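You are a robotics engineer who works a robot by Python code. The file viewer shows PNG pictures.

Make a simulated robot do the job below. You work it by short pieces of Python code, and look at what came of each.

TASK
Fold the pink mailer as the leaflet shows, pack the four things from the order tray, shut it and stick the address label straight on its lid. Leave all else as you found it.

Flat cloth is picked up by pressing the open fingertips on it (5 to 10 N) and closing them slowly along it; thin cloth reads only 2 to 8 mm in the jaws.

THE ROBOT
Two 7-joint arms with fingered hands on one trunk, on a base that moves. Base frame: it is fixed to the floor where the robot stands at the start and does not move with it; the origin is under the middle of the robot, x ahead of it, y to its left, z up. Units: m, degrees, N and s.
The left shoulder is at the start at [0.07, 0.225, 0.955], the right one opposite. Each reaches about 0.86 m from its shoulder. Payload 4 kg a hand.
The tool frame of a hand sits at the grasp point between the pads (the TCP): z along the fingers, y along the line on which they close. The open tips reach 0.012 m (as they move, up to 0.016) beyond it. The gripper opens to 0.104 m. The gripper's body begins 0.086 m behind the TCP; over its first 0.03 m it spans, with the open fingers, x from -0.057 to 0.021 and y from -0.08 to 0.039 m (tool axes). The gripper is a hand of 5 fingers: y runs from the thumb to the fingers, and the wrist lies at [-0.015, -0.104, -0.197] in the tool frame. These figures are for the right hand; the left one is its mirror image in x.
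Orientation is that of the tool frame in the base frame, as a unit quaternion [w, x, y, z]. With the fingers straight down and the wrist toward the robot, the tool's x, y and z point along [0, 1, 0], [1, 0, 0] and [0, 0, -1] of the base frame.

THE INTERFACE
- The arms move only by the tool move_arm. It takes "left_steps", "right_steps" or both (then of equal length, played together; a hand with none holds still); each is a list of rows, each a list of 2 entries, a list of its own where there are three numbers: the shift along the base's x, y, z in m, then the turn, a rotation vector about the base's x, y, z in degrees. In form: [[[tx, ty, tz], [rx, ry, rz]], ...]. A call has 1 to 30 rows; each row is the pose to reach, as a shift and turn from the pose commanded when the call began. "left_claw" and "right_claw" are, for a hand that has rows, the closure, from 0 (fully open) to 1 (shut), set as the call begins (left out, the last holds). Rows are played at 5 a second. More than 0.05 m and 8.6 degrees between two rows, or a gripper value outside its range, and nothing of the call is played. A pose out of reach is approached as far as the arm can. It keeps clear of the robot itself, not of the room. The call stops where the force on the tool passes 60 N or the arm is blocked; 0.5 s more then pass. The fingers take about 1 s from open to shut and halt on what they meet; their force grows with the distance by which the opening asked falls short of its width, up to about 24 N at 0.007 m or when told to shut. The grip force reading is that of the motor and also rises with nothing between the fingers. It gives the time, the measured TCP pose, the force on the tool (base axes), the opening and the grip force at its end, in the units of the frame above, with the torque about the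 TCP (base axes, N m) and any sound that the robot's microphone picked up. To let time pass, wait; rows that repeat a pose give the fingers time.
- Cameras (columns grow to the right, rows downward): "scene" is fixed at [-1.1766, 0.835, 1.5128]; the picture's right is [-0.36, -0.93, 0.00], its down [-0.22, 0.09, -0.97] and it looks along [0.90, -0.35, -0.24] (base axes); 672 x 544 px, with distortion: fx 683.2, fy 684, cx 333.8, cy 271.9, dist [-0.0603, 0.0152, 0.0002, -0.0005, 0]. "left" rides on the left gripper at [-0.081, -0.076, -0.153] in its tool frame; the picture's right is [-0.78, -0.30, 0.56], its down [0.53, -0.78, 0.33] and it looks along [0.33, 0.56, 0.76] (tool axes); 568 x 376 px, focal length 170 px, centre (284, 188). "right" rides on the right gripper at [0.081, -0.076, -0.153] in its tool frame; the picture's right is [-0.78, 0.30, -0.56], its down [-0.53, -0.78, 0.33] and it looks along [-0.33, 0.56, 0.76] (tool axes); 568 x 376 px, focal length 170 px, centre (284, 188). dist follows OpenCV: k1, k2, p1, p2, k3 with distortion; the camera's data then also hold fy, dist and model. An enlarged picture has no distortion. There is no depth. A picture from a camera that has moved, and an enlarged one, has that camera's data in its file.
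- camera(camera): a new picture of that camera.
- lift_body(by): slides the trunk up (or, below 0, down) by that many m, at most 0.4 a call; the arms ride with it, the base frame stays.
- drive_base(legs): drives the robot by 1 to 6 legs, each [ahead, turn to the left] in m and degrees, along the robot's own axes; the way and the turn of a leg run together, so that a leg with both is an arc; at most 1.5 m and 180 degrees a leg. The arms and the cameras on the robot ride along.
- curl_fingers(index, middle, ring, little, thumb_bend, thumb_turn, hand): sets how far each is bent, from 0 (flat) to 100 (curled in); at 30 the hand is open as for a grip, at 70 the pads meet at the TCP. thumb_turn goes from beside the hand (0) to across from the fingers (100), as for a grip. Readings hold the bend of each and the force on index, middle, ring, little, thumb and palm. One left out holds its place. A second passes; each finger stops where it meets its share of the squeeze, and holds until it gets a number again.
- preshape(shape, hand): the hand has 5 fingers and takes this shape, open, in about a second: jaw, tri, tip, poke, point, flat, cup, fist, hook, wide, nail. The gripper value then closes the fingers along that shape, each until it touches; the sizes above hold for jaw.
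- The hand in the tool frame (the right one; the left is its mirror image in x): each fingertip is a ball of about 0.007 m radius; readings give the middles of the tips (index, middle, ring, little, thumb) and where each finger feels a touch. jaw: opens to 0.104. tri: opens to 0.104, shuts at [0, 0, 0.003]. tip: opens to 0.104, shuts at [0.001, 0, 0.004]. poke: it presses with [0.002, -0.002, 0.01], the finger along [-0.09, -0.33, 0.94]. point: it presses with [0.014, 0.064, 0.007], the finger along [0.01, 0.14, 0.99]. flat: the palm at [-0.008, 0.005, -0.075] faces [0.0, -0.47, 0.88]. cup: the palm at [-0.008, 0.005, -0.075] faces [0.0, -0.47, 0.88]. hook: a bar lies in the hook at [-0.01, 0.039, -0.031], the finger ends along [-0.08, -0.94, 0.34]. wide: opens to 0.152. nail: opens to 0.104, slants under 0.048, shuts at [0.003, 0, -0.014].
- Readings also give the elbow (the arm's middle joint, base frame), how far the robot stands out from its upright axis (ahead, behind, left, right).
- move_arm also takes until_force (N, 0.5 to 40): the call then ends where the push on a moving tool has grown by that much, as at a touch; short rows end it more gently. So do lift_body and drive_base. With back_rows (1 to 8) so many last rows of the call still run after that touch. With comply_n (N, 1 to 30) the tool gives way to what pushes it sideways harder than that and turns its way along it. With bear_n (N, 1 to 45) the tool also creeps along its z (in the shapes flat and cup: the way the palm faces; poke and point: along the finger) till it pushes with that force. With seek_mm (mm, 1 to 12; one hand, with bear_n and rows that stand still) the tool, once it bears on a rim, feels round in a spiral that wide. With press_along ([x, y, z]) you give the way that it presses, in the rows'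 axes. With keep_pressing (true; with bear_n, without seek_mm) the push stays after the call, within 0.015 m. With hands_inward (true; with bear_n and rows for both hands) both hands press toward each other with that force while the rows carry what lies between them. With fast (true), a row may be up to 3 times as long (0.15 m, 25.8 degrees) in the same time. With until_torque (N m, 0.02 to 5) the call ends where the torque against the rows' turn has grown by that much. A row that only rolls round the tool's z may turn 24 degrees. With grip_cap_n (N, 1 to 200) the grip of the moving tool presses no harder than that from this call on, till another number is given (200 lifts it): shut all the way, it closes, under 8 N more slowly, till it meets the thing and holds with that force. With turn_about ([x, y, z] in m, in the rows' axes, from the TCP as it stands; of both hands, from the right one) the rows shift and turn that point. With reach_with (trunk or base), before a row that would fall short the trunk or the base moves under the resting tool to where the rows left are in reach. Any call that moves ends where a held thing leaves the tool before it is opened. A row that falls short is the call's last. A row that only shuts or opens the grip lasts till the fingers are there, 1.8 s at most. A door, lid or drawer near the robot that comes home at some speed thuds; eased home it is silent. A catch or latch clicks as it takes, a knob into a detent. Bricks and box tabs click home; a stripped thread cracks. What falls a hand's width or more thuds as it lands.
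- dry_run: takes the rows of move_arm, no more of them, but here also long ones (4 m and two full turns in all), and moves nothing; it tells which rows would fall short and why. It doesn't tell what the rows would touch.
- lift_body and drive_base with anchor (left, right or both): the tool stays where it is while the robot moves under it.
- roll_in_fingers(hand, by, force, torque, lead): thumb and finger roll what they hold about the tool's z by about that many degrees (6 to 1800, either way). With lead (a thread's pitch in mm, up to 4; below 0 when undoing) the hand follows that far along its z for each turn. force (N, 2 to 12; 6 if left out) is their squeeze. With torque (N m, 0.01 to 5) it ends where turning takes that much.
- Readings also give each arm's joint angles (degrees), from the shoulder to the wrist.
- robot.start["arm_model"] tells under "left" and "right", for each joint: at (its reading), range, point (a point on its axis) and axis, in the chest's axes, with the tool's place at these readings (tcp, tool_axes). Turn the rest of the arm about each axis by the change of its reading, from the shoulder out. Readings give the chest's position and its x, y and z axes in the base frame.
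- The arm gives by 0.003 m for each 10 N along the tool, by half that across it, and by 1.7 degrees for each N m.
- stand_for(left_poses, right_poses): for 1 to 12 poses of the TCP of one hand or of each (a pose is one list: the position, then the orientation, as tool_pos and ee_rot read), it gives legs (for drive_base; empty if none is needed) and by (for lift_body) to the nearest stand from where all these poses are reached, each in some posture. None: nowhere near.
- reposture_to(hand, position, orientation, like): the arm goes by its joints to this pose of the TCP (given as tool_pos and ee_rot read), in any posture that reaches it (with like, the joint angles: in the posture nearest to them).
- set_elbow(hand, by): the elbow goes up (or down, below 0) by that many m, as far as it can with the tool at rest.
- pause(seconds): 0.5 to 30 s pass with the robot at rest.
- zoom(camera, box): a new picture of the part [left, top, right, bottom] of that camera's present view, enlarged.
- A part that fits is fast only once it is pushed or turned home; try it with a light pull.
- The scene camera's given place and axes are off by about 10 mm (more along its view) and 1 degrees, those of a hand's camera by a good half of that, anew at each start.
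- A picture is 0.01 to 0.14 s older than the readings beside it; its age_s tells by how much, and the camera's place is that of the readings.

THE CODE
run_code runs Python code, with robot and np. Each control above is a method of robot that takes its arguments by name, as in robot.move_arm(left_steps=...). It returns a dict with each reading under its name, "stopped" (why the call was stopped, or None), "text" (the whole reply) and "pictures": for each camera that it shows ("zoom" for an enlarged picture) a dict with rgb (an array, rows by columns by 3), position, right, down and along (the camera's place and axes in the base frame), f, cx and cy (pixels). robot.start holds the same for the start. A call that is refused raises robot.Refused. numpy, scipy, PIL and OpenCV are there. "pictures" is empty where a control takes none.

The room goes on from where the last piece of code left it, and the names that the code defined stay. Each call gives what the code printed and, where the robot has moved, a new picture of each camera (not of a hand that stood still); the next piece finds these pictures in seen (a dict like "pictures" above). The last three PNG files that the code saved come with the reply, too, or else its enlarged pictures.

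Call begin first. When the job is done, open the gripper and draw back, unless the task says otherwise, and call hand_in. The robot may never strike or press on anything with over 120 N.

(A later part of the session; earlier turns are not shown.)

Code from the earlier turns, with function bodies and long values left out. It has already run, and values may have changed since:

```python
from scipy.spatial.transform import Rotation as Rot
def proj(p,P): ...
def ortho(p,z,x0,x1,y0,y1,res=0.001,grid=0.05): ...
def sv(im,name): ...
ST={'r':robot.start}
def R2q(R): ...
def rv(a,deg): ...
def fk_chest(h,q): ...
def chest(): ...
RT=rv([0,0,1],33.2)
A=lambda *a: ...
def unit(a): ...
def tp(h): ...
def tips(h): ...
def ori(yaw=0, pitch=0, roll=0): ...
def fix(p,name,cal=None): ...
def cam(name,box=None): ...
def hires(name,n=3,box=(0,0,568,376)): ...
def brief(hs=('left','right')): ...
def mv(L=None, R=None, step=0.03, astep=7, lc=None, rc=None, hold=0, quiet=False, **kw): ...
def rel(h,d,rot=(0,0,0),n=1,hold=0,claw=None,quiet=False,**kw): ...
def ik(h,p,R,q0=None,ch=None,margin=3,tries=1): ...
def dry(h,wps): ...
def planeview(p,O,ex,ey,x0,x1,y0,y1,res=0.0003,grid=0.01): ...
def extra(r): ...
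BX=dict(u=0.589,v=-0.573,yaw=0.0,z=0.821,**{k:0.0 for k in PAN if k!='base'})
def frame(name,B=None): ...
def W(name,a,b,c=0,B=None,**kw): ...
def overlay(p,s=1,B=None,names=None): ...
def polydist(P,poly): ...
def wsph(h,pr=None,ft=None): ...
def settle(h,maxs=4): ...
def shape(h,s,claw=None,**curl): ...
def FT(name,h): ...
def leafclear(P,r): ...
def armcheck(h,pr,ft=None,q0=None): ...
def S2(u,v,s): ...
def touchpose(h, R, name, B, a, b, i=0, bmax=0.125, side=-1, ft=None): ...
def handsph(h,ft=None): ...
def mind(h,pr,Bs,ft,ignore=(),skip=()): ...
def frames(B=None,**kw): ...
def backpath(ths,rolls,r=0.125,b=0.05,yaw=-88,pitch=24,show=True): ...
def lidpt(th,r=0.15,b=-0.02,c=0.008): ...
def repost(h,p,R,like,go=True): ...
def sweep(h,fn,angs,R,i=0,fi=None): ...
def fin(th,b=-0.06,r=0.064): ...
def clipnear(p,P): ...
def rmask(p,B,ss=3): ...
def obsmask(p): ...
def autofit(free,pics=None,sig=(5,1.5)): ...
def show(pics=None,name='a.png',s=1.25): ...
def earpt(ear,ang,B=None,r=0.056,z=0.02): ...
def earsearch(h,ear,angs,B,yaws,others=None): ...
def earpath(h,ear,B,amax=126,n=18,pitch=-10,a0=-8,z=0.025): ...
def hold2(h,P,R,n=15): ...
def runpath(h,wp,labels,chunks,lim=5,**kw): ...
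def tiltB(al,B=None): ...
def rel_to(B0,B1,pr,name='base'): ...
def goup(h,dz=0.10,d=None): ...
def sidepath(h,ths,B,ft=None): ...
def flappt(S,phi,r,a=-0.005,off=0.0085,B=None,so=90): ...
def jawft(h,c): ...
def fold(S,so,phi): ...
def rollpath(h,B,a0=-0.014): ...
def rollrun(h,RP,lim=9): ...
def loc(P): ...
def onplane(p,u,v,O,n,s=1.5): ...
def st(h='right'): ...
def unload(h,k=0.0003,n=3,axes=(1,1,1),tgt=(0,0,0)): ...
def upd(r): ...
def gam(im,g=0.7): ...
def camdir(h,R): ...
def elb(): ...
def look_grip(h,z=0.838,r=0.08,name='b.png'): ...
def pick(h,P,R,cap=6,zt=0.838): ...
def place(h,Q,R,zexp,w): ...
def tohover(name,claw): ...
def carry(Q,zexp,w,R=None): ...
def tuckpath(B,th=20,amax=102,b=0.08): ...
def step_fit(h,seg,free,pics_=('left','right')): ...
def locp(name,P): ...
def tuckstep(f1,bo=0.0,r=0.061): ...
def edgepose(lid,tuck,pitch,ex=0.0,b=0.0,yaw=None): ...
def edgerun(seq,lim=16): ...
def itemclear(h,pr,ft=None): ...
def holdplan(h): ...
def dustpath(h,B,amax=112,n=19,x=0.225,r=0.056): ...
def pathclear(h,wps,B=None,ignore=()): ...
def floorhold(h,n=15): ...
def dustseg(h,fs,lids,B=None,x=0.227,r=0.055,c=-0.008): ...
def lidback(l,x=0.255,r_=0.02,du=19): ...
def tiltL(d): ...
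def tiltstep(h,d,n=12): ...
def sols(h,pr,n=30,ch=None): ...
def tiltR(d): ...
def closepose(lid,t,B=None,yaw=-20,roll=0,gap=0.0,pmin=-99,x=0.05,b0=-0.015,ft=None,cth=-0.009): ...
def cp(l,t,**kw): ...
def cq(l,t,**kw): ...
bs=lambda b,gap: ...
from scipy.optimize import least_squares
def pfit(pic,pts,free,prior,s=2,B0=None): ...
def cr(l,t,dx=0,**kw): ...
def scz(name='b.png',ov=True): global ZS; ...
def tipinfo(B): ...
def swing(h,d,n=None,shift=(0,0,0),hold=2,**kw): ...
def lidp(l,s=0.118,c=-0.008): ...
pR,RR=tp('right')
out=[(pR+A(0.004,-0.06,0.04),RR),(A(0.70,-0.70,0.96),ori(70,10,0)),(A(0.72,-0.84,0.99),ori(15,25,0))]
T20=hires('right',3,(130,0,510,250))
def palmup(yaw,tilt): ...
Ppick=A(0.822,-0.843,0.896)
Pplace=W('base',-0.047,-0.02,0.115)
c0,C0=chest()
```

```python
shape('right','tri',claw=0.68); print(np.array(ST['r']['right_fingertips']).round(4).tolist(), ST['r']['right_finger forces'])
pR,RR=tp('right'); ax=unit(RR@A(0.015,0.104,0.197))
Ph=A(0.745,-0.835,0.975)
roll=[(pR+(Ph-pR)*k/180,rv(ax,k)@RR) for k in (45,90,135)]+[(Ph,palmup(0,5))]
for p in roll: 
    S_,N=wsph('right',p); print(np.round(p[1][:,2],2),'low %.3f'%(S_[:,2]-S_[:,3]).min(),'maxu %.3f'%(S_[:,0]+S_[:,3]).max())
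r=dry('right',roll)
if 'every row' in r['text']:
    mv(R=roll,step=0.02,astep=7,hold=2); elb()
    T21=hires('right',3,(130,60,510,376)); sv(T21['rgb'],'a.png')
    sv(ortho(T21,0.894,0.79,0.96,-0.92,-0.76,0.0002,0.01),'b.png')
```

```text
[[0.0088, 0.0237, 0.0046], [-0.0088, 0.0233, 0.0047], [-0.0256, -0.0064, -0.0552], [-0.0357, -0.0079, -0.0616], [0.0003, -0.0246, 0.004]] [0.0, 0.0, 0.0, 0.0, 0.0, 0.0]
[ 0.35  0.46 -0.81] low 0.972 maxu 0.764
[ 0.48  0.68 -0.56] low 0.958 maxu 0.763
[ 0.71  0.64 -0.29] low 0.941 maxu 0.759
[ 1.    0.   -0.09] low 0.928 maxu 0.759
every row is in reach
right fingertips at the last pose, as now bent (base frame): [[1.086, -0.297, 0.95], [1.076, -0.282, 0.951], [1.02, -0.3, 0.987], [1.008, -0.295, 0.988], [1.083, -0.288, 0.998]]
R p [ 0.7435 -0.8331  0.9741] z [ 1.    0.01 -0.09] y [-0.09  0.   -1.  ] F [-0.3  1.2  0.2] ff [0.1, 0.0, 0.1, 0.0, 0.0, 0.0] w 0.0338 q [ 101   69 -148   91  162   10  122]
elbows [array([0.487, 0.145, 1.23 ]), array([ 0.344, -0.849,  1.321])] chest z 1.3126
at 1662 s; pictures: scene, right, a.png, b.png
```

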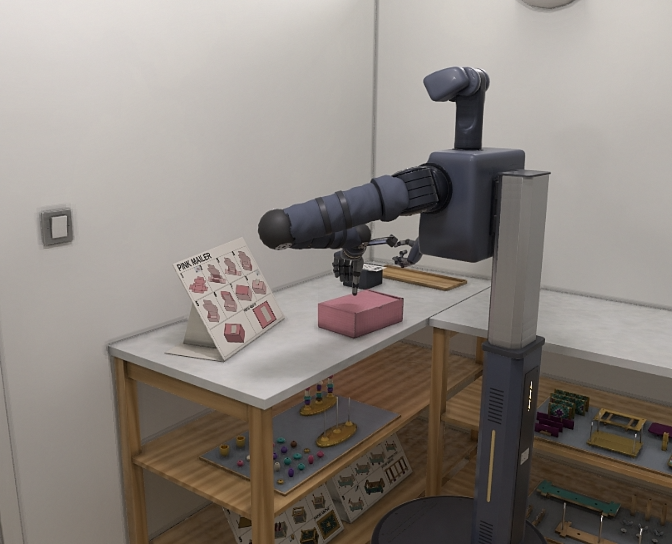

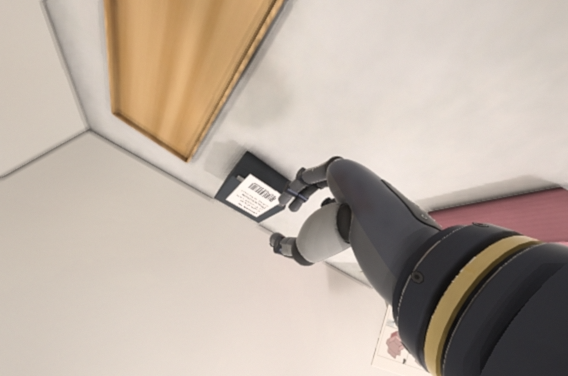

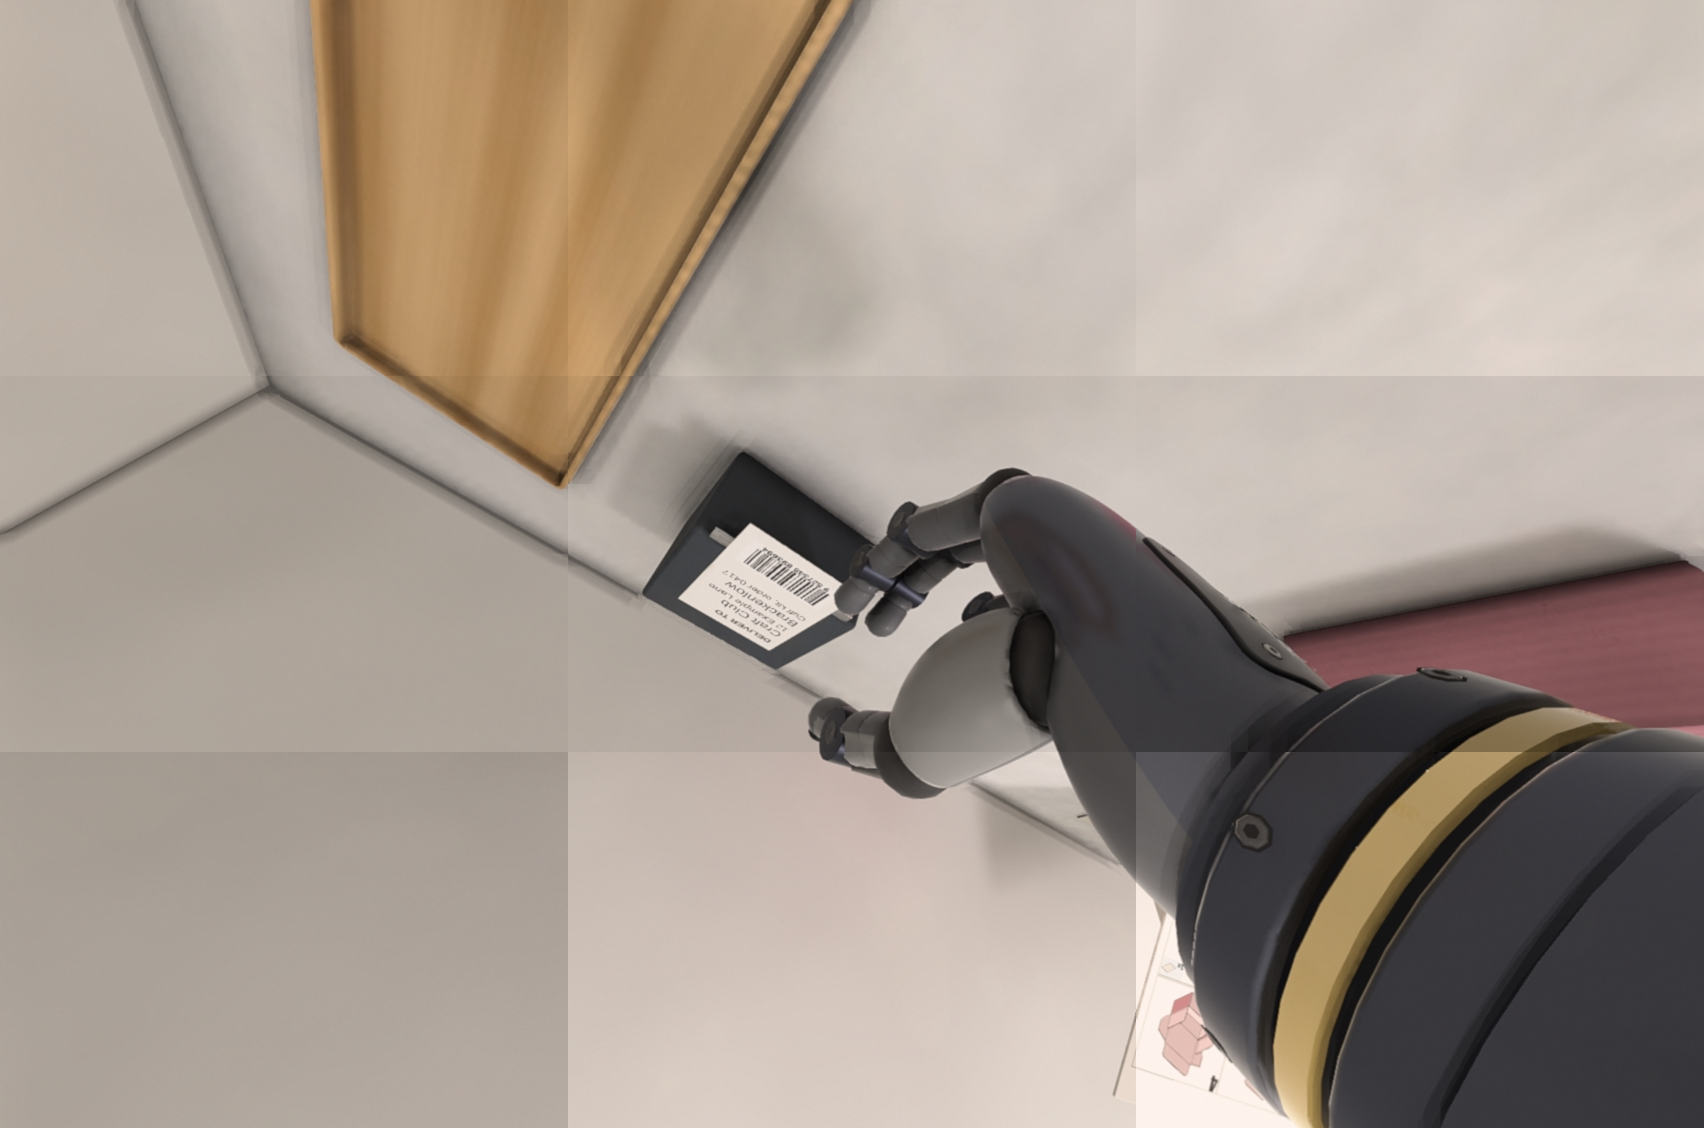

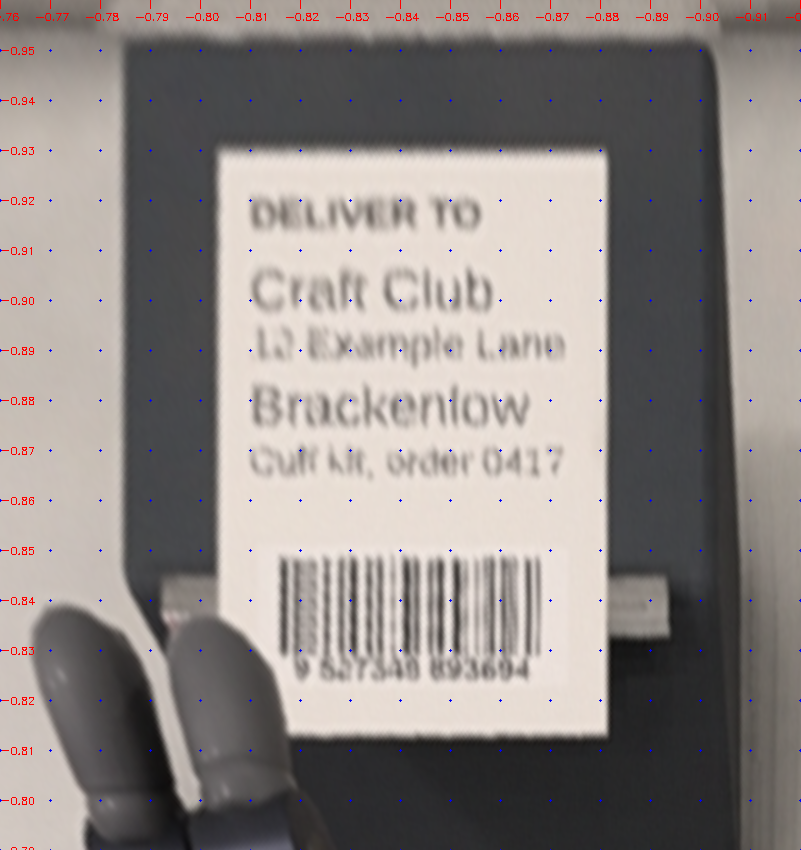

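```python
ftt=np.array(ST['r']['right_fingertips'])
Ppick=A(0.8195,-0.843,0.895)
path=[(Ppick+A(-0.05,0,0),palmup(0,0)),(Ppick,palmup(0,0)),(Ppick+A(-0.01,0,0.06),palmup(0,10)),(A(0.70,-0.78,0.99),palmup(0,10)),(A(0.62,-0.6,0.98),palmup(-4,12)),(W('base',-0.047,-0.02,0.15),palmup(-7.5,18)),(W('base',-0.047,-0.02,0.112),palmup(-7.5,18)),(W('base',-0.09,-0.02,0.112),palmup(-7.5,18))]
r=dry('right',path)
for q0 in (np.array(ST['r']['right_joint angles']),np.array([60,65,-95,90,-18,-10,-58.])):
    p0,R0=tp('right')
    for pr in [(p0,R0)]+path: q0=armcheck('right',pr,q0=q0)
    print()
```

```text
right hand would fall short: row 4, 5, 6, 7, 8 (row 4: joint 3, 5 at its end (1 is at the shoulder); short by 0.121 m and 1.0 degrees; another posture of the arm reaches the last pose; with reach_with the robot looks for a place from which the rows are in reach)
right fingertips at the last pose, as now bent (base frame): [[0.69, -0.078, 0.909], [0.682, -0.062, 0.91], [0.633, -0.068, 0.957], [0.622, -0.061, 0.96], [0.698, -0.064, 0.955]]
r ik 0.0029 [  98   70 -144   90  161   10  122] elbow [ 0.34 -0.85  1.31] wrist [ 0.55 -0.82  1.09] leaf 0.513 0.591 forearm z 0.222
r ik 0.0001 [ 53  64 -97  72 127   8 143] elbow [ 0.35 -0.83  1.21] wrist [ 0.57 -0.83  1.  ] leaf 0.498 0.556 forearm z 0.130
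r ik 0.0001 [ 52  56 -90  60 124   1 143] elbow [ 0.38 -0.81  1.19] wrist [ 0.62 -0.83  1.  ] leaf 0.485 0.534 forearm z 0.130
r ik 0.0030 [  94   56 -144   72  125   -1  169] elbow [ 0.41 -0.82  1.31] wrist [ 0.63 -0.83  1.09] leaf 0.501 0.563 forearm z 0.221
r ik 0.0445 [ 104   79 -144   98  107   -4  169] elbow [ 0.29 -0.86  1.32] wrist [ 0.52 -0.83  1.11] leaf 0.489 0.618 forearm z 0.245
r ik 0.0415 [  85   62 -144  132  161   62  121] elbow [ 0.38 -0.83  1.28] wrist [ 0.42 -0.6   1.08] leaf 0.381 0.533 forearm z 0.213
r ik 0.0000 [ -3  12 -43 132 161  97  43] elbow [ 0.23 -0.59  0.99] wrist [ 0.43 -0.4   1.13] leaf 0.324 0.478 forearm z 0.117
r ik 0.0000 [ -6  14 -43 127 160  89  46] elbow [ 0.22 -0.6   0.99] wrist [ 0.43 -0.4   1.09] leaf 0.311 0.462 forearm z 0.119
r ik 0.0001 [-11  16 -47 131 155  90  48] elbow [ 0.18 -0.61  0.99] wrist [ 0.39 -0.4   1.09] leaf 0.348 0.498 forearm z 0.125

r ik 0.0001 [  94   72 -136   91    2  -10  -82] elbow [ 0.33 -0.86  1.31] wrist [ 0.56 -0.82  1.1 ] leaf 0.513 0.590 forearm z 0.226
r ik 0.0000 [ 45  64 -84  72 -32  -5 -63] elbow [ 0.33 -0.83  1.2 ] wrist [ 0.57 -0.83  1.  ] leaf 0.498 0.556 forearm z 0.130
r ik 0.0000 [ 52  56 -89  60 -29  -1 -64] elbow [ 0.38 -0.81  1.19] wrist [ 0.62 -0.83  1.  ] leaf 0.485 0.534 forearm z 0.129
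r ik 0.0011 [  94   56 -144   73   30   -2  -95] elbow [ 0.41 -0.82  1.31] wrist [ 0.63 -0.83  1.09] leaf 0.501 0.559 forearm z 0.221
r ik 0.0001 [ 106   77 -144  108   23  -23 -104] elbow [ 0.3  -0.86  1.32] wrist [ 0.52 -0.76  1.13] leaf 0.489 0.579 forearm z 0.257
r ik 0.0000 [  87   60 -134  134    6  -64  -72] elbow [ 0.39 -0.83  1.29] wrist [ 0.45 -0.57  1.12] leaf 0.381 0.512 forearm z 0.253
r ik 0.0000 [  75   26 -119  132   25  -92  -58] elbow [ 0.52 -0.69  1.23] wrist [ 0.43 -0.4   1.13] leaf 0.324 0.478 forearm z 0.261
r ik 0.0000 [  72   25 -123  127   20  -89  -57] elbow [ 0.52 -0.68  1.21] wrist [ 0.43 -0.4   1.09] leaf 0.311 0.462 forearm z 0.223
r ik 0.0000 [  68   22 -125  131   17  -97  -53] elbow [ 0.51 -0.67  1.18] wrist [ 0.39 -0.4   1.09] leaf 0.348 0.496 forearm z 0.223
at 1662 s; pictures: scene
```

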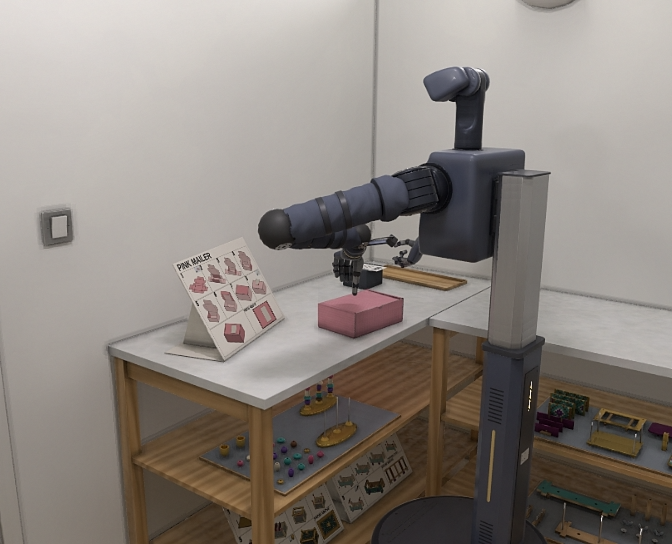

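```python
p0,R0=tp('right'); Pn=A(0.73,-0.83,0.985)
ss=sols('right',(Pn,palmup(0,5)),40)
for m,q,el in ss: 
    if abs(q[4])<110 and m>10: print(round(m),np.round(q).astype(int),np.round(el,2))
def jpath(h,q1):
    q0=np.array(ST['r'][h+'_joint angles']); c,C=chest(); 
    for t in np.linspace(0,1,11):
        pp,RR,pts,_=fk_chest(h,q0+(q1-q0)*t); P_=RT.T@(c+C@pp); R_=RT.T@C@RR; S_,N=wsph(h,(P_,R_))
        print(np.round(P_,2),'low %.3f maxu %.3f minv %.3f'%((S_[:,2]-S_[:,3]).min(),(S_[:,0]+S_[:,3]).max(),(S_[:,1]-S_[:,3]).min()))
```

```text
43 [  56   79  -88   95   38  -16 -129] [ 0.28 -0.86  1.27]
27 [  83   78 -120   95   24  -13 -110] [ 0.3  -0.86  1.29]
25 [ 22   2  48  95  22 -81 129] [ 0.37 -0.57  1.01]
23 [ 24   0  51  95  20 -82 126] [ 0.38 -0.56  1.02]
22 [  87   77 -125   95   20  -13 -105] [ 0.3  -0.86  1.3 ]
22 [  17   75  -41   95   49  -23 -150] [ 0.26 -0.86  1.22]
19 [ 85  -4 123  95 -32 -75  60] [ 0.56 -0.56  1.27]
18 [ 90   0 129  95 -35 -72  54] [ 0.57 -0.57  1.3 ]
15 [   8   72  -28   95   52  -27 -157] [ 0.25 -0.85  1.2 ]
14 [ 40  -9  69  95   6 -87 108] [ 0.45 -0.52  1.06]
14 [ 94   3 133  95 -38 -69  50] [ 0.56 -0.59  1.32]
12 [ 47 -11  78  95  -1 -87 100] [ 0.48 -0.51  1.09]
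at 1662 s; pictures: none, as the robot has not moved
```

```python
e,q1,el,wr=ik('right',Pn,palmup(0,5),q0=[62,78,-95,95,30,-15,-120]); print(np.round(q1)); jpath('right',q1)
mv(R=[(Pn+A(0,0,0.0),palmup(0,5))],step=0.02,hold=1)
try:
    r=upd(robot.reposture_to(hand='right',position=(RT@Pn).tolist(),orientation=R2q(RT@palmup(0,5)),like=[float(x) for x in q1])); extra(r); brief(['right']); elb()
    r=dry('right',path)
except robot.Refused as e: print(e)
```

```text
[  64.   79.  -98.   95.   34.  -15. -124.]
[ 0.74 -0.83  0.98] low 0.928 maxu 0.757 minv -0.943
[ 0.75 -0.79  0.98] low 0.933 maxu 0.763 minv -0.915
[ 0.73 -0.75  0.97] low 0.938 maxu 0.759 minv -0.861
[ 0.72 -0.73  0.96] low 0.932 maxu 0.747 minv -0.854
[ 0.7  -0.72  0.94] low 0.921 maxu 0.736 minv -0.852
[ 0.68 -0.74  0.92] low 0.905 maxu 0.728 minv -0.851
[ 0.68 -0.77  0.91] low 0.900 maxu 0.718 minv -0.852
[ 0.69 -0.79  0.92] low 0.901 maxu 0.716 minv -0.853
[ 0.7  -0.82  0.94] low 0.910 maxu 0.724 minv -0.861
[ 0.72 -0.83  0.96] low 0.924 maxu 0.732 minv -0.914
[ 0.73 -0.83  0.98] low 0.938 maxu 0.744 minv -0.938
  >> right hand out of reach, approached as far as the arm can: row 1 (row 1: joint 3, 5 at its end (1 is at the shoulder); short by 0.011 m and 1.0 degrees)
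R p [ 0.7382 -0.8343  0.9784] z [ 1.    0.01 -0.08] y [-0.08  0.01 -1.  ] F [-0.2 -0.2  0.6] ff [0.1, 0.0, 0.0, 0.1, 0.0, 0.1] w 0.0338 q [ 102   71 -148   92  163   11  120]
R p [ 0.7293 -0.83    0.9845] z [ 1.    0.   -0.09] y [-0.09  0.   -1.  ] F [ 0.3 -0.2 -0.5] ff [0.0, 0.1, 0.0, 0.0, 0.0, 0.0] w 0.0338 q [  68   79 -102   95   34  -15 -123]
elbows [array([0.487, 0.146, 1.23 ]), array([ 0.285, -0.861,  1.279])] chest z 1.3103
every row is in reach
right fingertips at the last pose, as now bent (base frame): [[0.689, -0.077, 0.909], [0.682, -0.061, 0.91], [0.633, -0.067, 0.957], [0.622, -0.059, 0.96], [0.698, -0.063, 0.955]]
at 1667 s; pictures: scene, right
```

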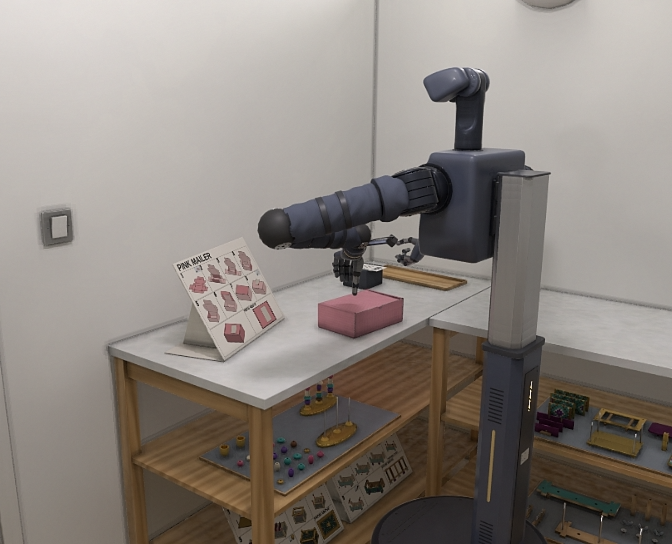

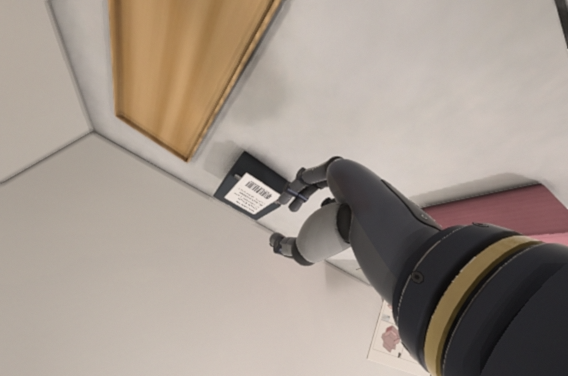

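```python
mv(L=[(A(0.66,-0.25,0.99),ori(-80,8,0))],step=0.015,hold=1,quiet=True)
shape('left','point',index=0,thumb_bend=100,thumb_turn=100)
mv(L=[(A(0.68,-0.36,0.99),ori(-85,5,0))],step=0.015,hold=2); elb()
pics=autofit(['u','v','yaw'],[cam('left')],sig=(4,1.5))
T22=hires('left',3,(190,0,568,250)); sv(overlay(T22,0.8),'a.png')
Rb,tb=frame('base')
def topview(p,z=0.079,res=0.0003,B=None):
    Rb,tb=frame('base',B); return planeview(p,tb+A(0,0,z),-Rb[:,1],-Rb[:,0],-0.135,0.135,-0.095,0.095,res,0.01)
sv(topview(T22),'b.png')
```

```text
L p [ 0.6808 -0.361   0.9908] z [ 0.01 -0.08 -1.  ] y [ 0.08 -0.99  0.08] F [-0.8  0.9  0.1] ff [0.1, 0.0, 0.0, 0.0, 0.1, 0.1] w 0.0392 q [ 63  29 -77  95  82 -52 -24]
elbows [array([0.543, 0.04 , 1.182]), array([ 0.286, -0.861,  1.274])] chest z 1.3117
{'u': 0.6333, 'v': -0.4236, 'yaw': -7.4} rms 0.073
at 1678 s; pictures: scene, left, a.png, b.png
```

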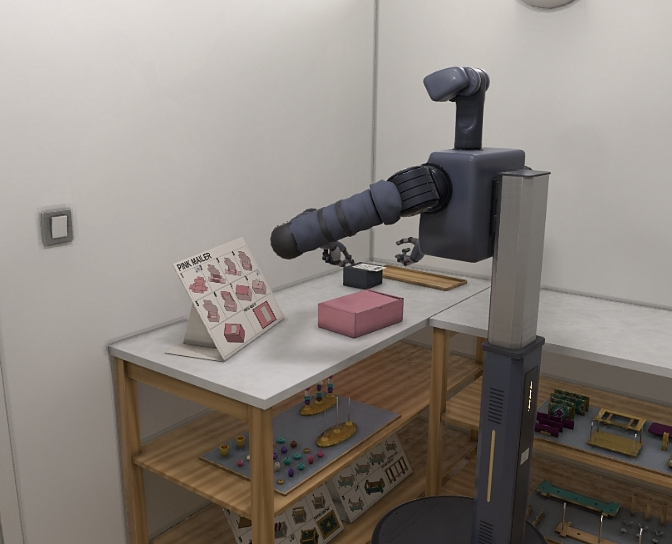

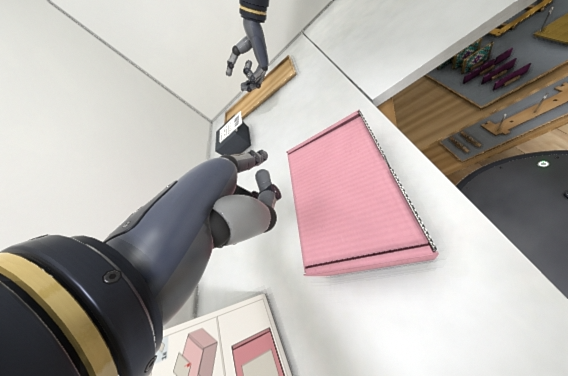

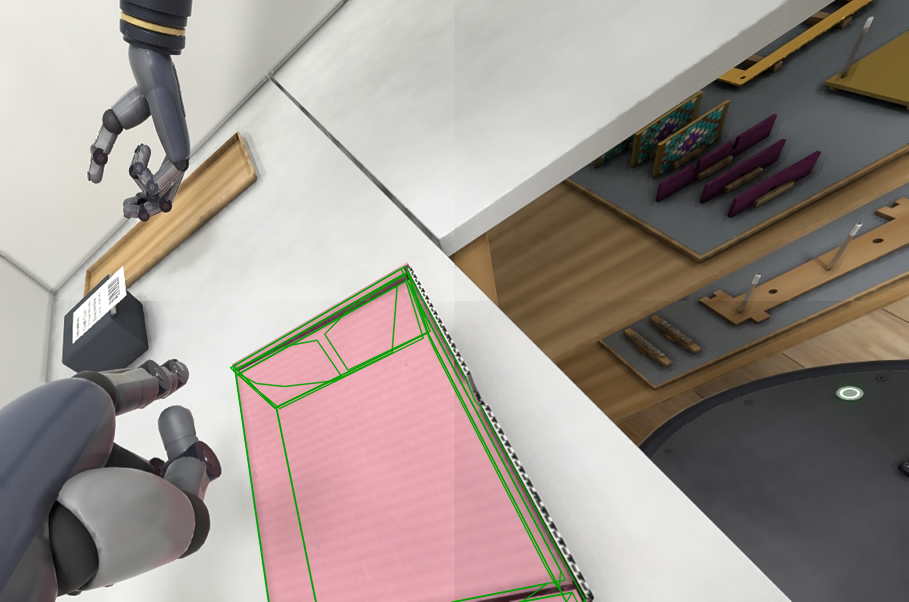

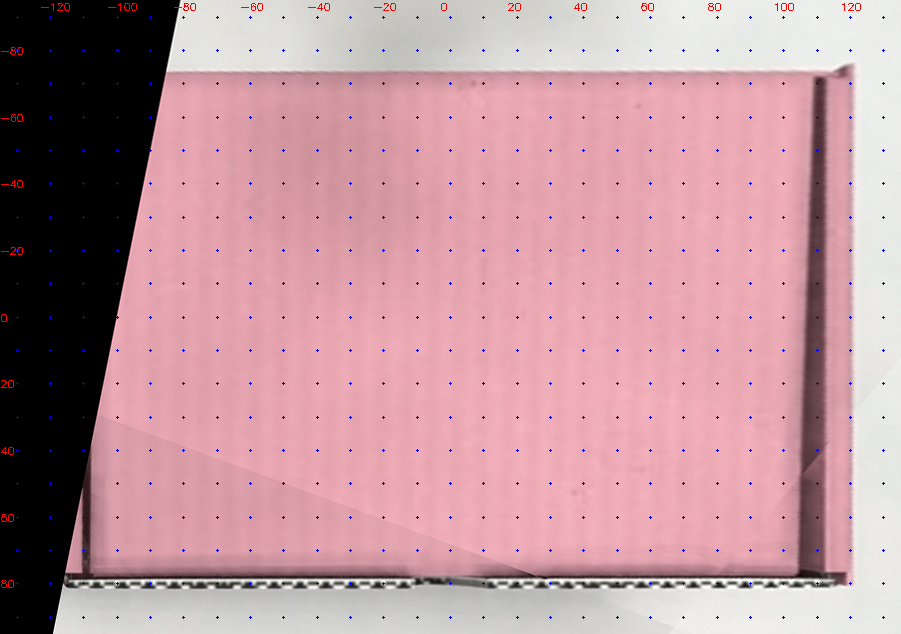

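```python
BX.update(u=0.6315,v=-0.4236,yaw=-7.4)
mv(R=[(Ppick+A(-0.055,0,0.03),palmup(0,2)),(Ppick+A(-0.03,0,0),palmup(0,0))],step=0.012,hold=2); elb()
T23=hires('right',5,(200,140,314,290)); sv(T23['rgb'],'a.png')
def scl(name='b.png',box=[345,245,425,310]):
    z=fix(robot.zoom(camera='scene',box=box)['pictures']['zoom'],'scene'); sv(z['rgb'],name); return z
zz=scl()
Lc=np.array([[0.812,-0.8045,0.895],[0.812,-0.8815,0.895],[0.929,-0.8815,0.895],[0.929,-0.8045,0.895]])
print(np.round(proj(T23,Lc)), np.round(proj(zz,Lc)), np.round(proj(zz,tips('right')[[0,1,4]])))
```

```text
R p [ 0.7883 -0.8433  0.8939] z [ 1. -0. -0.] y [-0. -0. -1.] F [0.  0.2 0.3] ff [0.0, 0.0, 0.0, 0.0, 0.0, 0.0] w 0.0338 q [  43   61  -78   68   14   -4 -112]
elbows [array([0.543, 0.04 , 1.182]), array([ 0.34 , -0.824,  1.186])] chest z 1.3116
[[492. 487.]
 [246. 342.]
 [109. 428.]
 [296. 525.]] [[258. 216.]
 [346. 184.]
 [136. 151.]
 [ 46. 182.]] [[348. 254.]
 [328. 261.]
 [341. 156.]]
at 1680 s; pictures: scene, right, a.png, b.png
```

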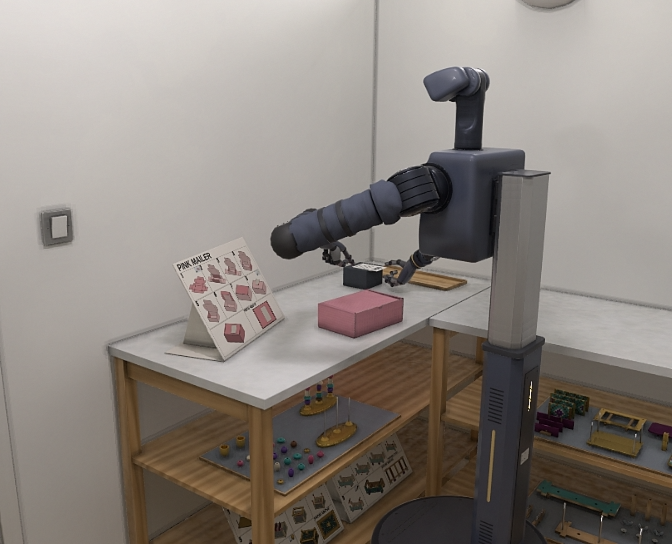

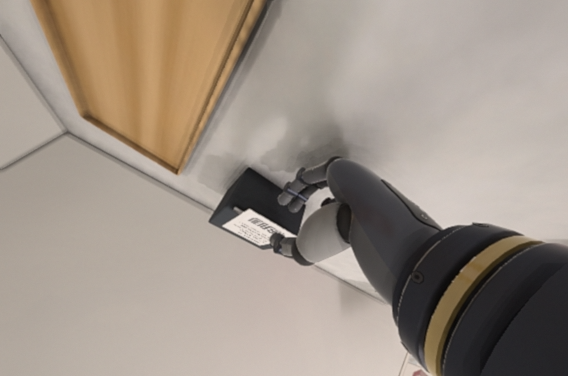

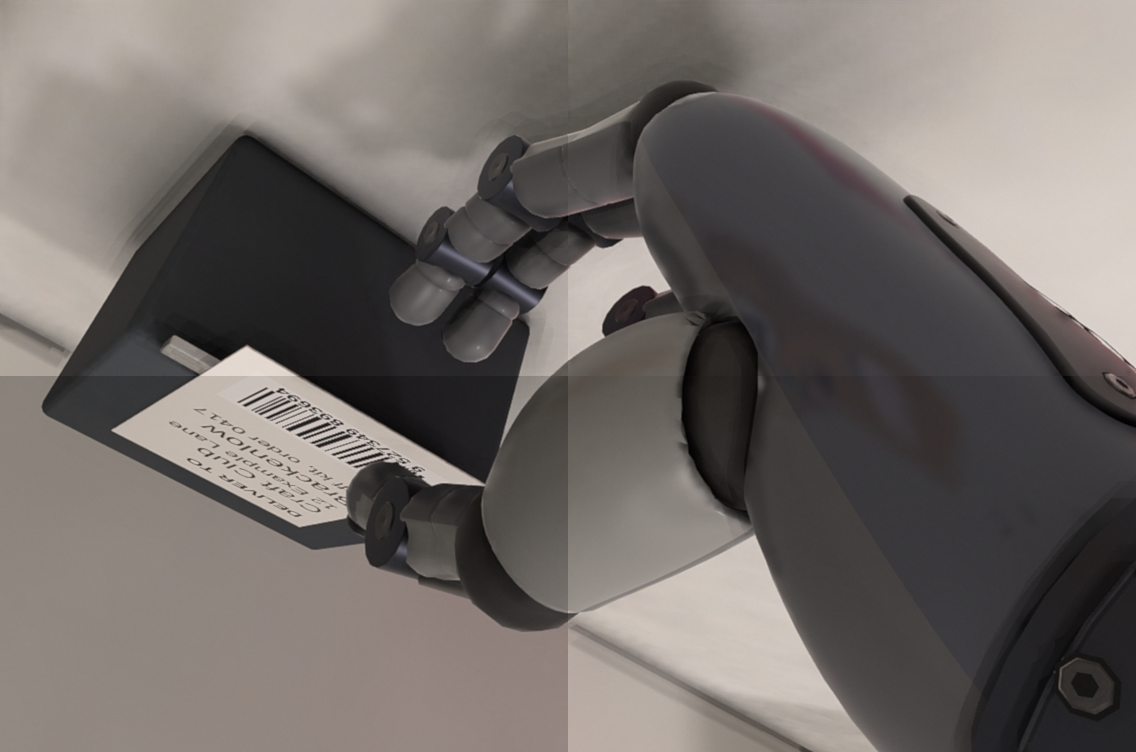

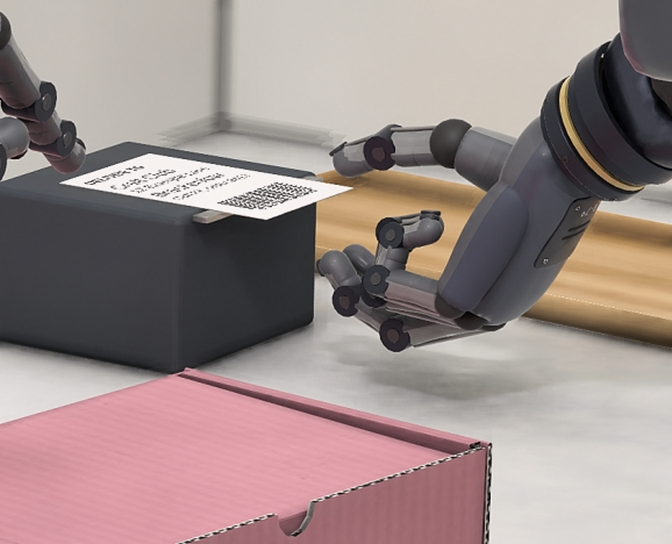

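```python
Ppick=A(0.8195,-0.843,0.8955)
mv(R=[(Ppick,palmup(0,0))],step=0.004,hold=2,until_force=3)
r=rel('right',[0,0,0],claw=0.85,hold=4,grip_cap_n=7); zz=scl('a.png')
r=rel('right',[0,0,0],claw=1.0,hold=8,grip_cap_n=7); settle('right'); brief(['right'])
print(np.array(ST['r']['right_fingertips']).round(4).tolist()); zz=scl()
T24=hires('right',5,(200,140,314,290)); sv(T24['rgb'],'c.png')
```

```text
R p [ 0.8207 -0.8418  0.8975] z [1. 0. 0.] y [ 0. -0. -1.] F [ 0.8 -0.2 -0.1] ff [0.1, 0.0, 0.0, 0.0, 0.1, 0.0] w 0.0338 q [  51   56  -88   60   17   -1 -111]
R p [ 0.8208 -0.8419  0.8977] z [1.   0.01 0.  ] y [ 0. -0. -1.] F [0.4 0.4 0.5] ff [0.0, 0.0, 0.0, 0.0, 0.0, 0.1] w 0.0145 q [  51   56  -88   60   17   -1 -111]
R p [ 0.8208 -0.842   0.8977] z [1.   0.01 0.  ] y [ 0. -0. -1.] F [0.2 0.3 0. ] ff [3.9, 3.2, 0.1, 0.0, 7.1, 0.0] w 0.0 q [  51   56  -88   60   17   -1 -111]
R p [ 0.8208 -0.8419  0.8977] z [1. 0. 0.] y [ 0. -0. -1.] F [0.6 0.3 0.2] ff [3.8, 3.2, 0.0, 0.0, 7.0, 0.0] w 0.0 q [  51   56  -88   60   17   -1 -111]
[[0.0093, 0.0039, 0.0054], [-0.0097, 0.0065, 0.0042], [-0.0251, -0.0053, -0.0648], [-0.0372, -0.0044, -0.0701], [-0.0008, -0.0064, 0.0035]]
at 1687 s; pictures: scene, right, left, a.png, b.png, c.png
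```

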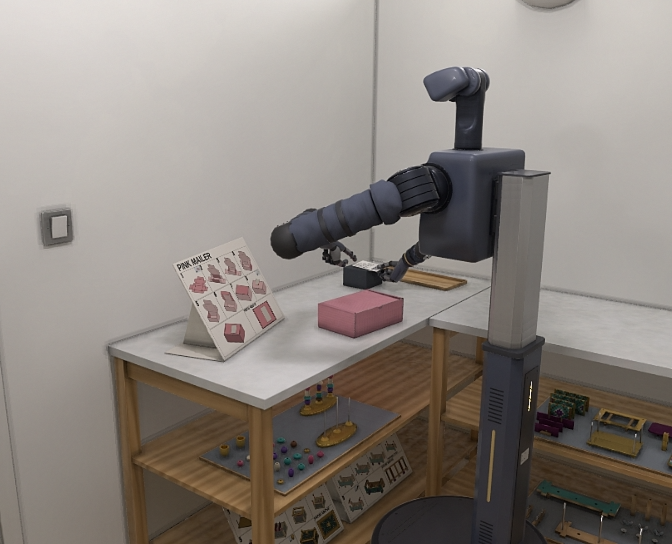

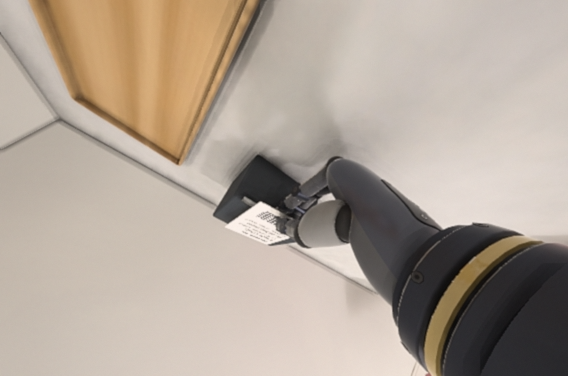

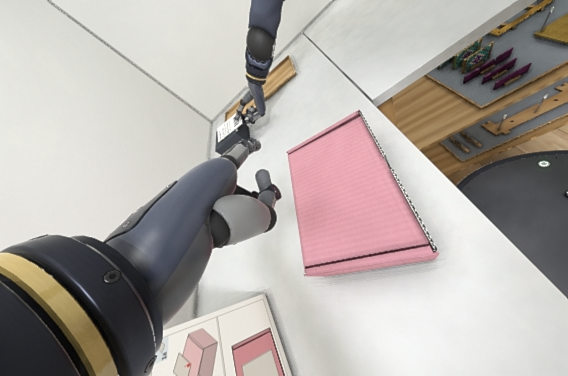

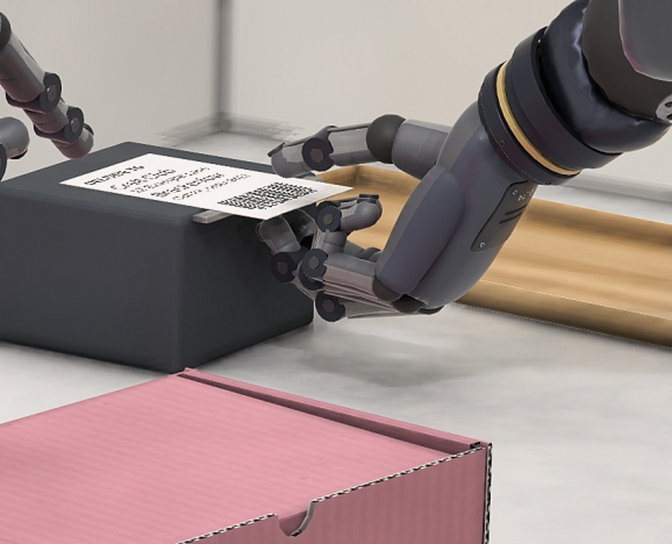

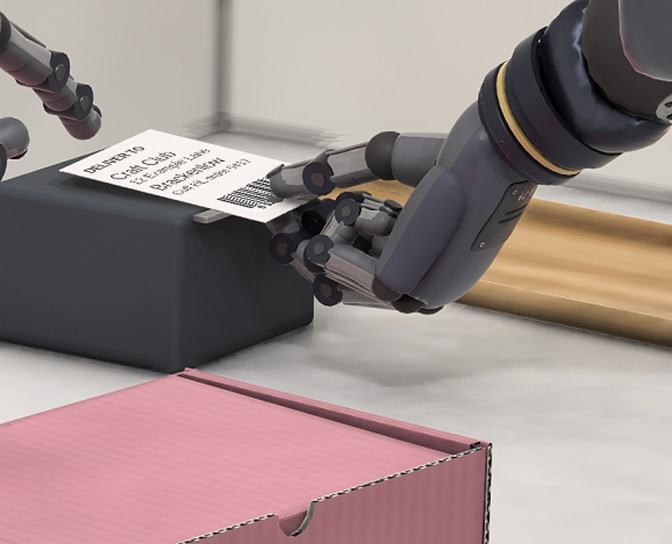

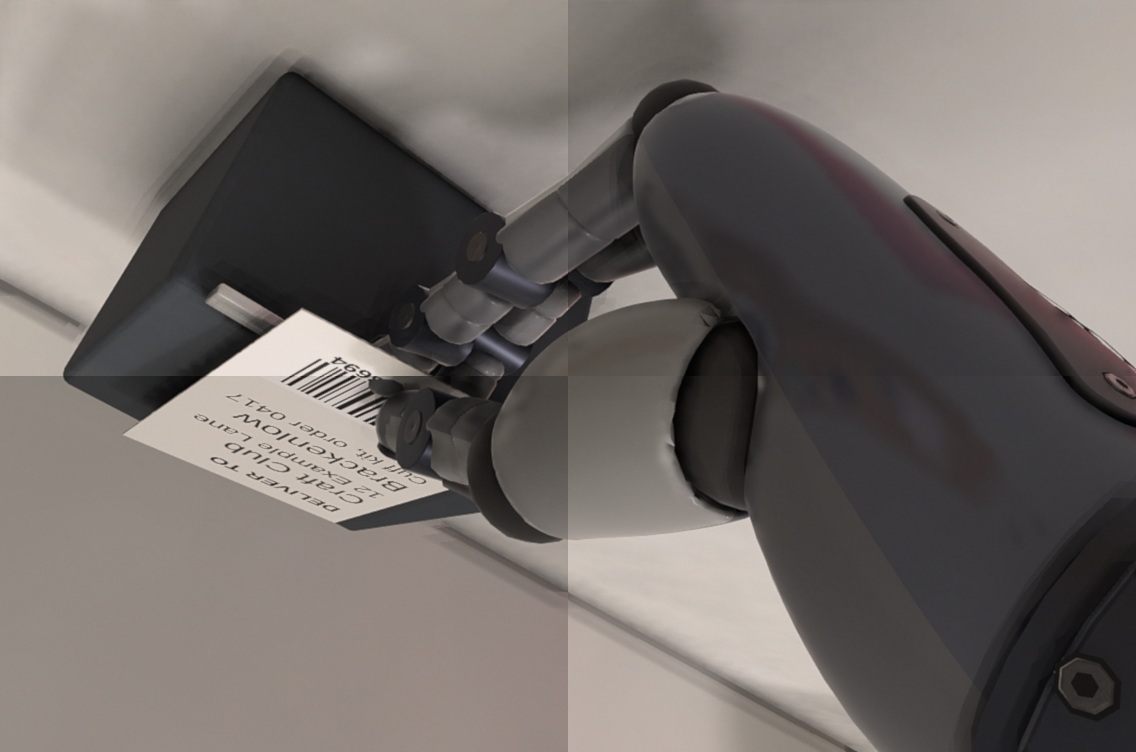

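```python
rel('right',[-0.004,0,0.02],n=8,hold=1,quiet=True)
mv(R=[(A(0.77,-0.83,0.955),palmup(0,5))],step=0.008,astep=2,hold=3)
zz=scl(box=[345,225,425,290])
T25=hires('right',5,(200,140,314,290)); sv(T25['rgb'],'c.png')
```

```text
R p [ 0.7729 -0.8299  0.9548] z [ 1.    0.   -0.08] y [-0.08 -0.   -1.  ] F [-0.9 -0.3 -0.3] ff [3.9, 3.6, 0.0, 0.0, 7.4, 0.1] w 0.0 q [  71   70 -108   84   27  -11 -112]
at 1691 s; pictures: scene, right, b.png, c.png
```

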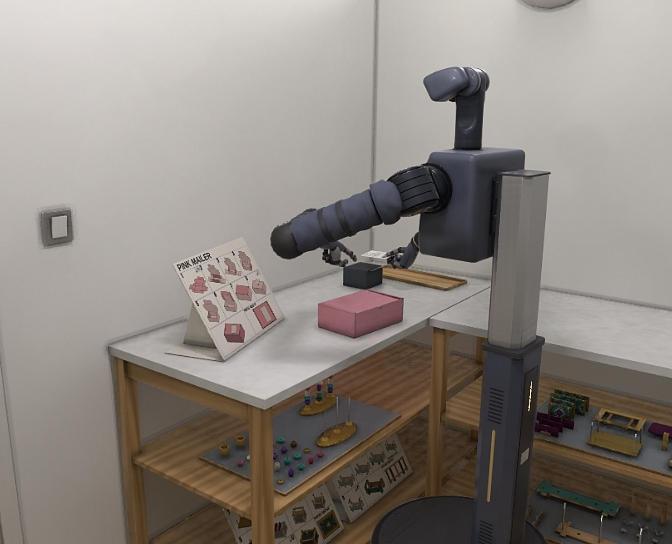

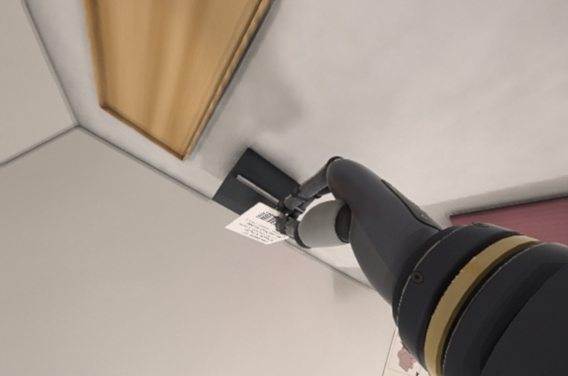

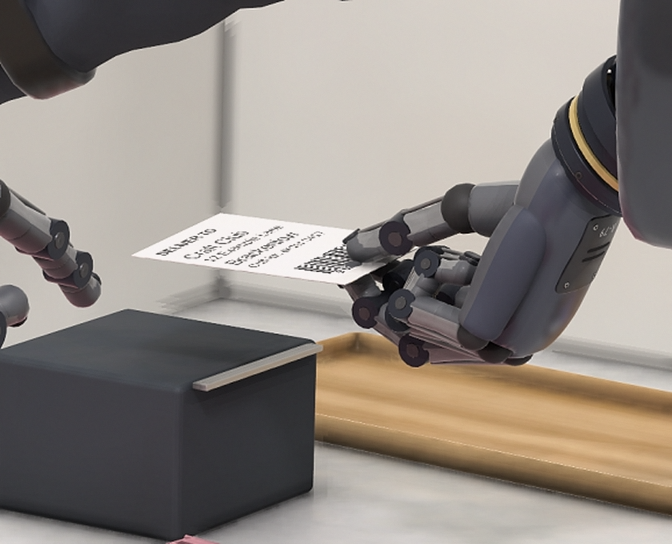

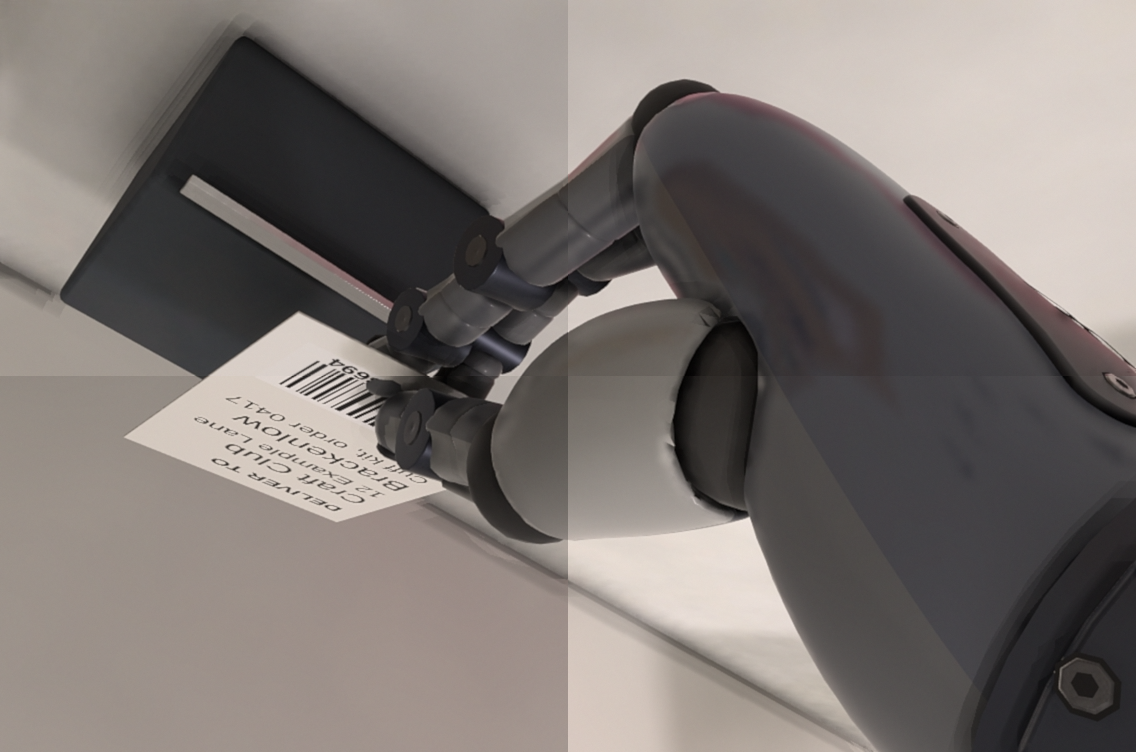

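```python
LW,LL=0.0765,0.115
CORN={'nl':(-1,1),'nr':(-1,-1),'fl':(1,1),'fr':(1,-1)}
def labpts(c,R,keys=('nl','nr','fr','fl')): return np.array([c+R@A(CORN[k][0]*LL/2,CORN[k][1]*LW/2,0) for k in keys])
def labfit(obs,c0,R0,sig=None):
    def f(x):
        c=c0+x[:3]*0.01; R=Rot.from_rotvec(x[3:6]*0.1).as_matrix()@R0; out=[]
        for pic,d,w in obs: out.append(((proj(pic,labpts(c,R,list(d)))-np.array(list(d.values())))*w).ravel())
        return np.r_[np.concatenate(out),x*0.5]
    r=least_squares(f,np.zeros(6)); c=c0+r.x[:3]*0.01; R=Rot.from_rotvec(r.x[3:6]*0.1).as_matrix()@R0
    print('res',np.round(r.fun[:-6],1)); return c,R
def labinfo(c,R):
    yaw=np.degrees(np.arctan2(R[1,0],R[0,0])); yaw2=np.degrees(np.arctan2(-R[0,1],R[1,1]))
    print('centre',np.round(c,4),'box',np.round(locp('base',c),4),'yaw %.1f/%.1f rel %.1f pitch(down) %.1f roll(left up) %.1f'%(yaw,yaw2,yaw2-BX['yaw'],-np.degrees(np.arcsin(R[2,0])),np.degrees(np.arcsin(R[2,1]))))
pR,RR=tp('right')
c,R=labfit([(T25,dict(nr=(299,312),fr=(124,437),fl=(337,521)),1.0),(zz,dict(fl=(132,255),fr=(220,213),nl=(341,283)),0.15)],pR+A(0.05,0,0),np.eye(3))
labinfo(c,R); LH=(RR.T@(c-pR),RR.T@R); print(np.round(LH[0],4))
mv(L=[(A(0.70,-0.25,0.99),ori(-85,5,0))],step=0.015,hold=1)
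```

```text
res [ 0.1 -0.  -0.7 -0.3  0.7  0.  -1.3 -0.5 -1.3 -0.8 -0.2 -0.8]
centre [ 0.8203 -0.8302  0.9552] box [ 0.2396 -0.3789  0.1342] yaw 0.6/0.7 rel 8.1 pitch(down) 1.3 roll(left up) -5.4
[ 0.0004 -0.0043  0.0472]
L p [ 0.6988 -0.2484  0.9881] z [ 0.01 -0.08 -1.  ] y [ 0.09 -0.99  0.09] F [ 0.2 -0.1  0.3] ff [0.0, 0.0, 0.0, 0.0, 0.1, 0.0] w 0.0457 q [ 60  44 -72  96  94 -54 -40]
at 1694 s; pictures: scene, left
```

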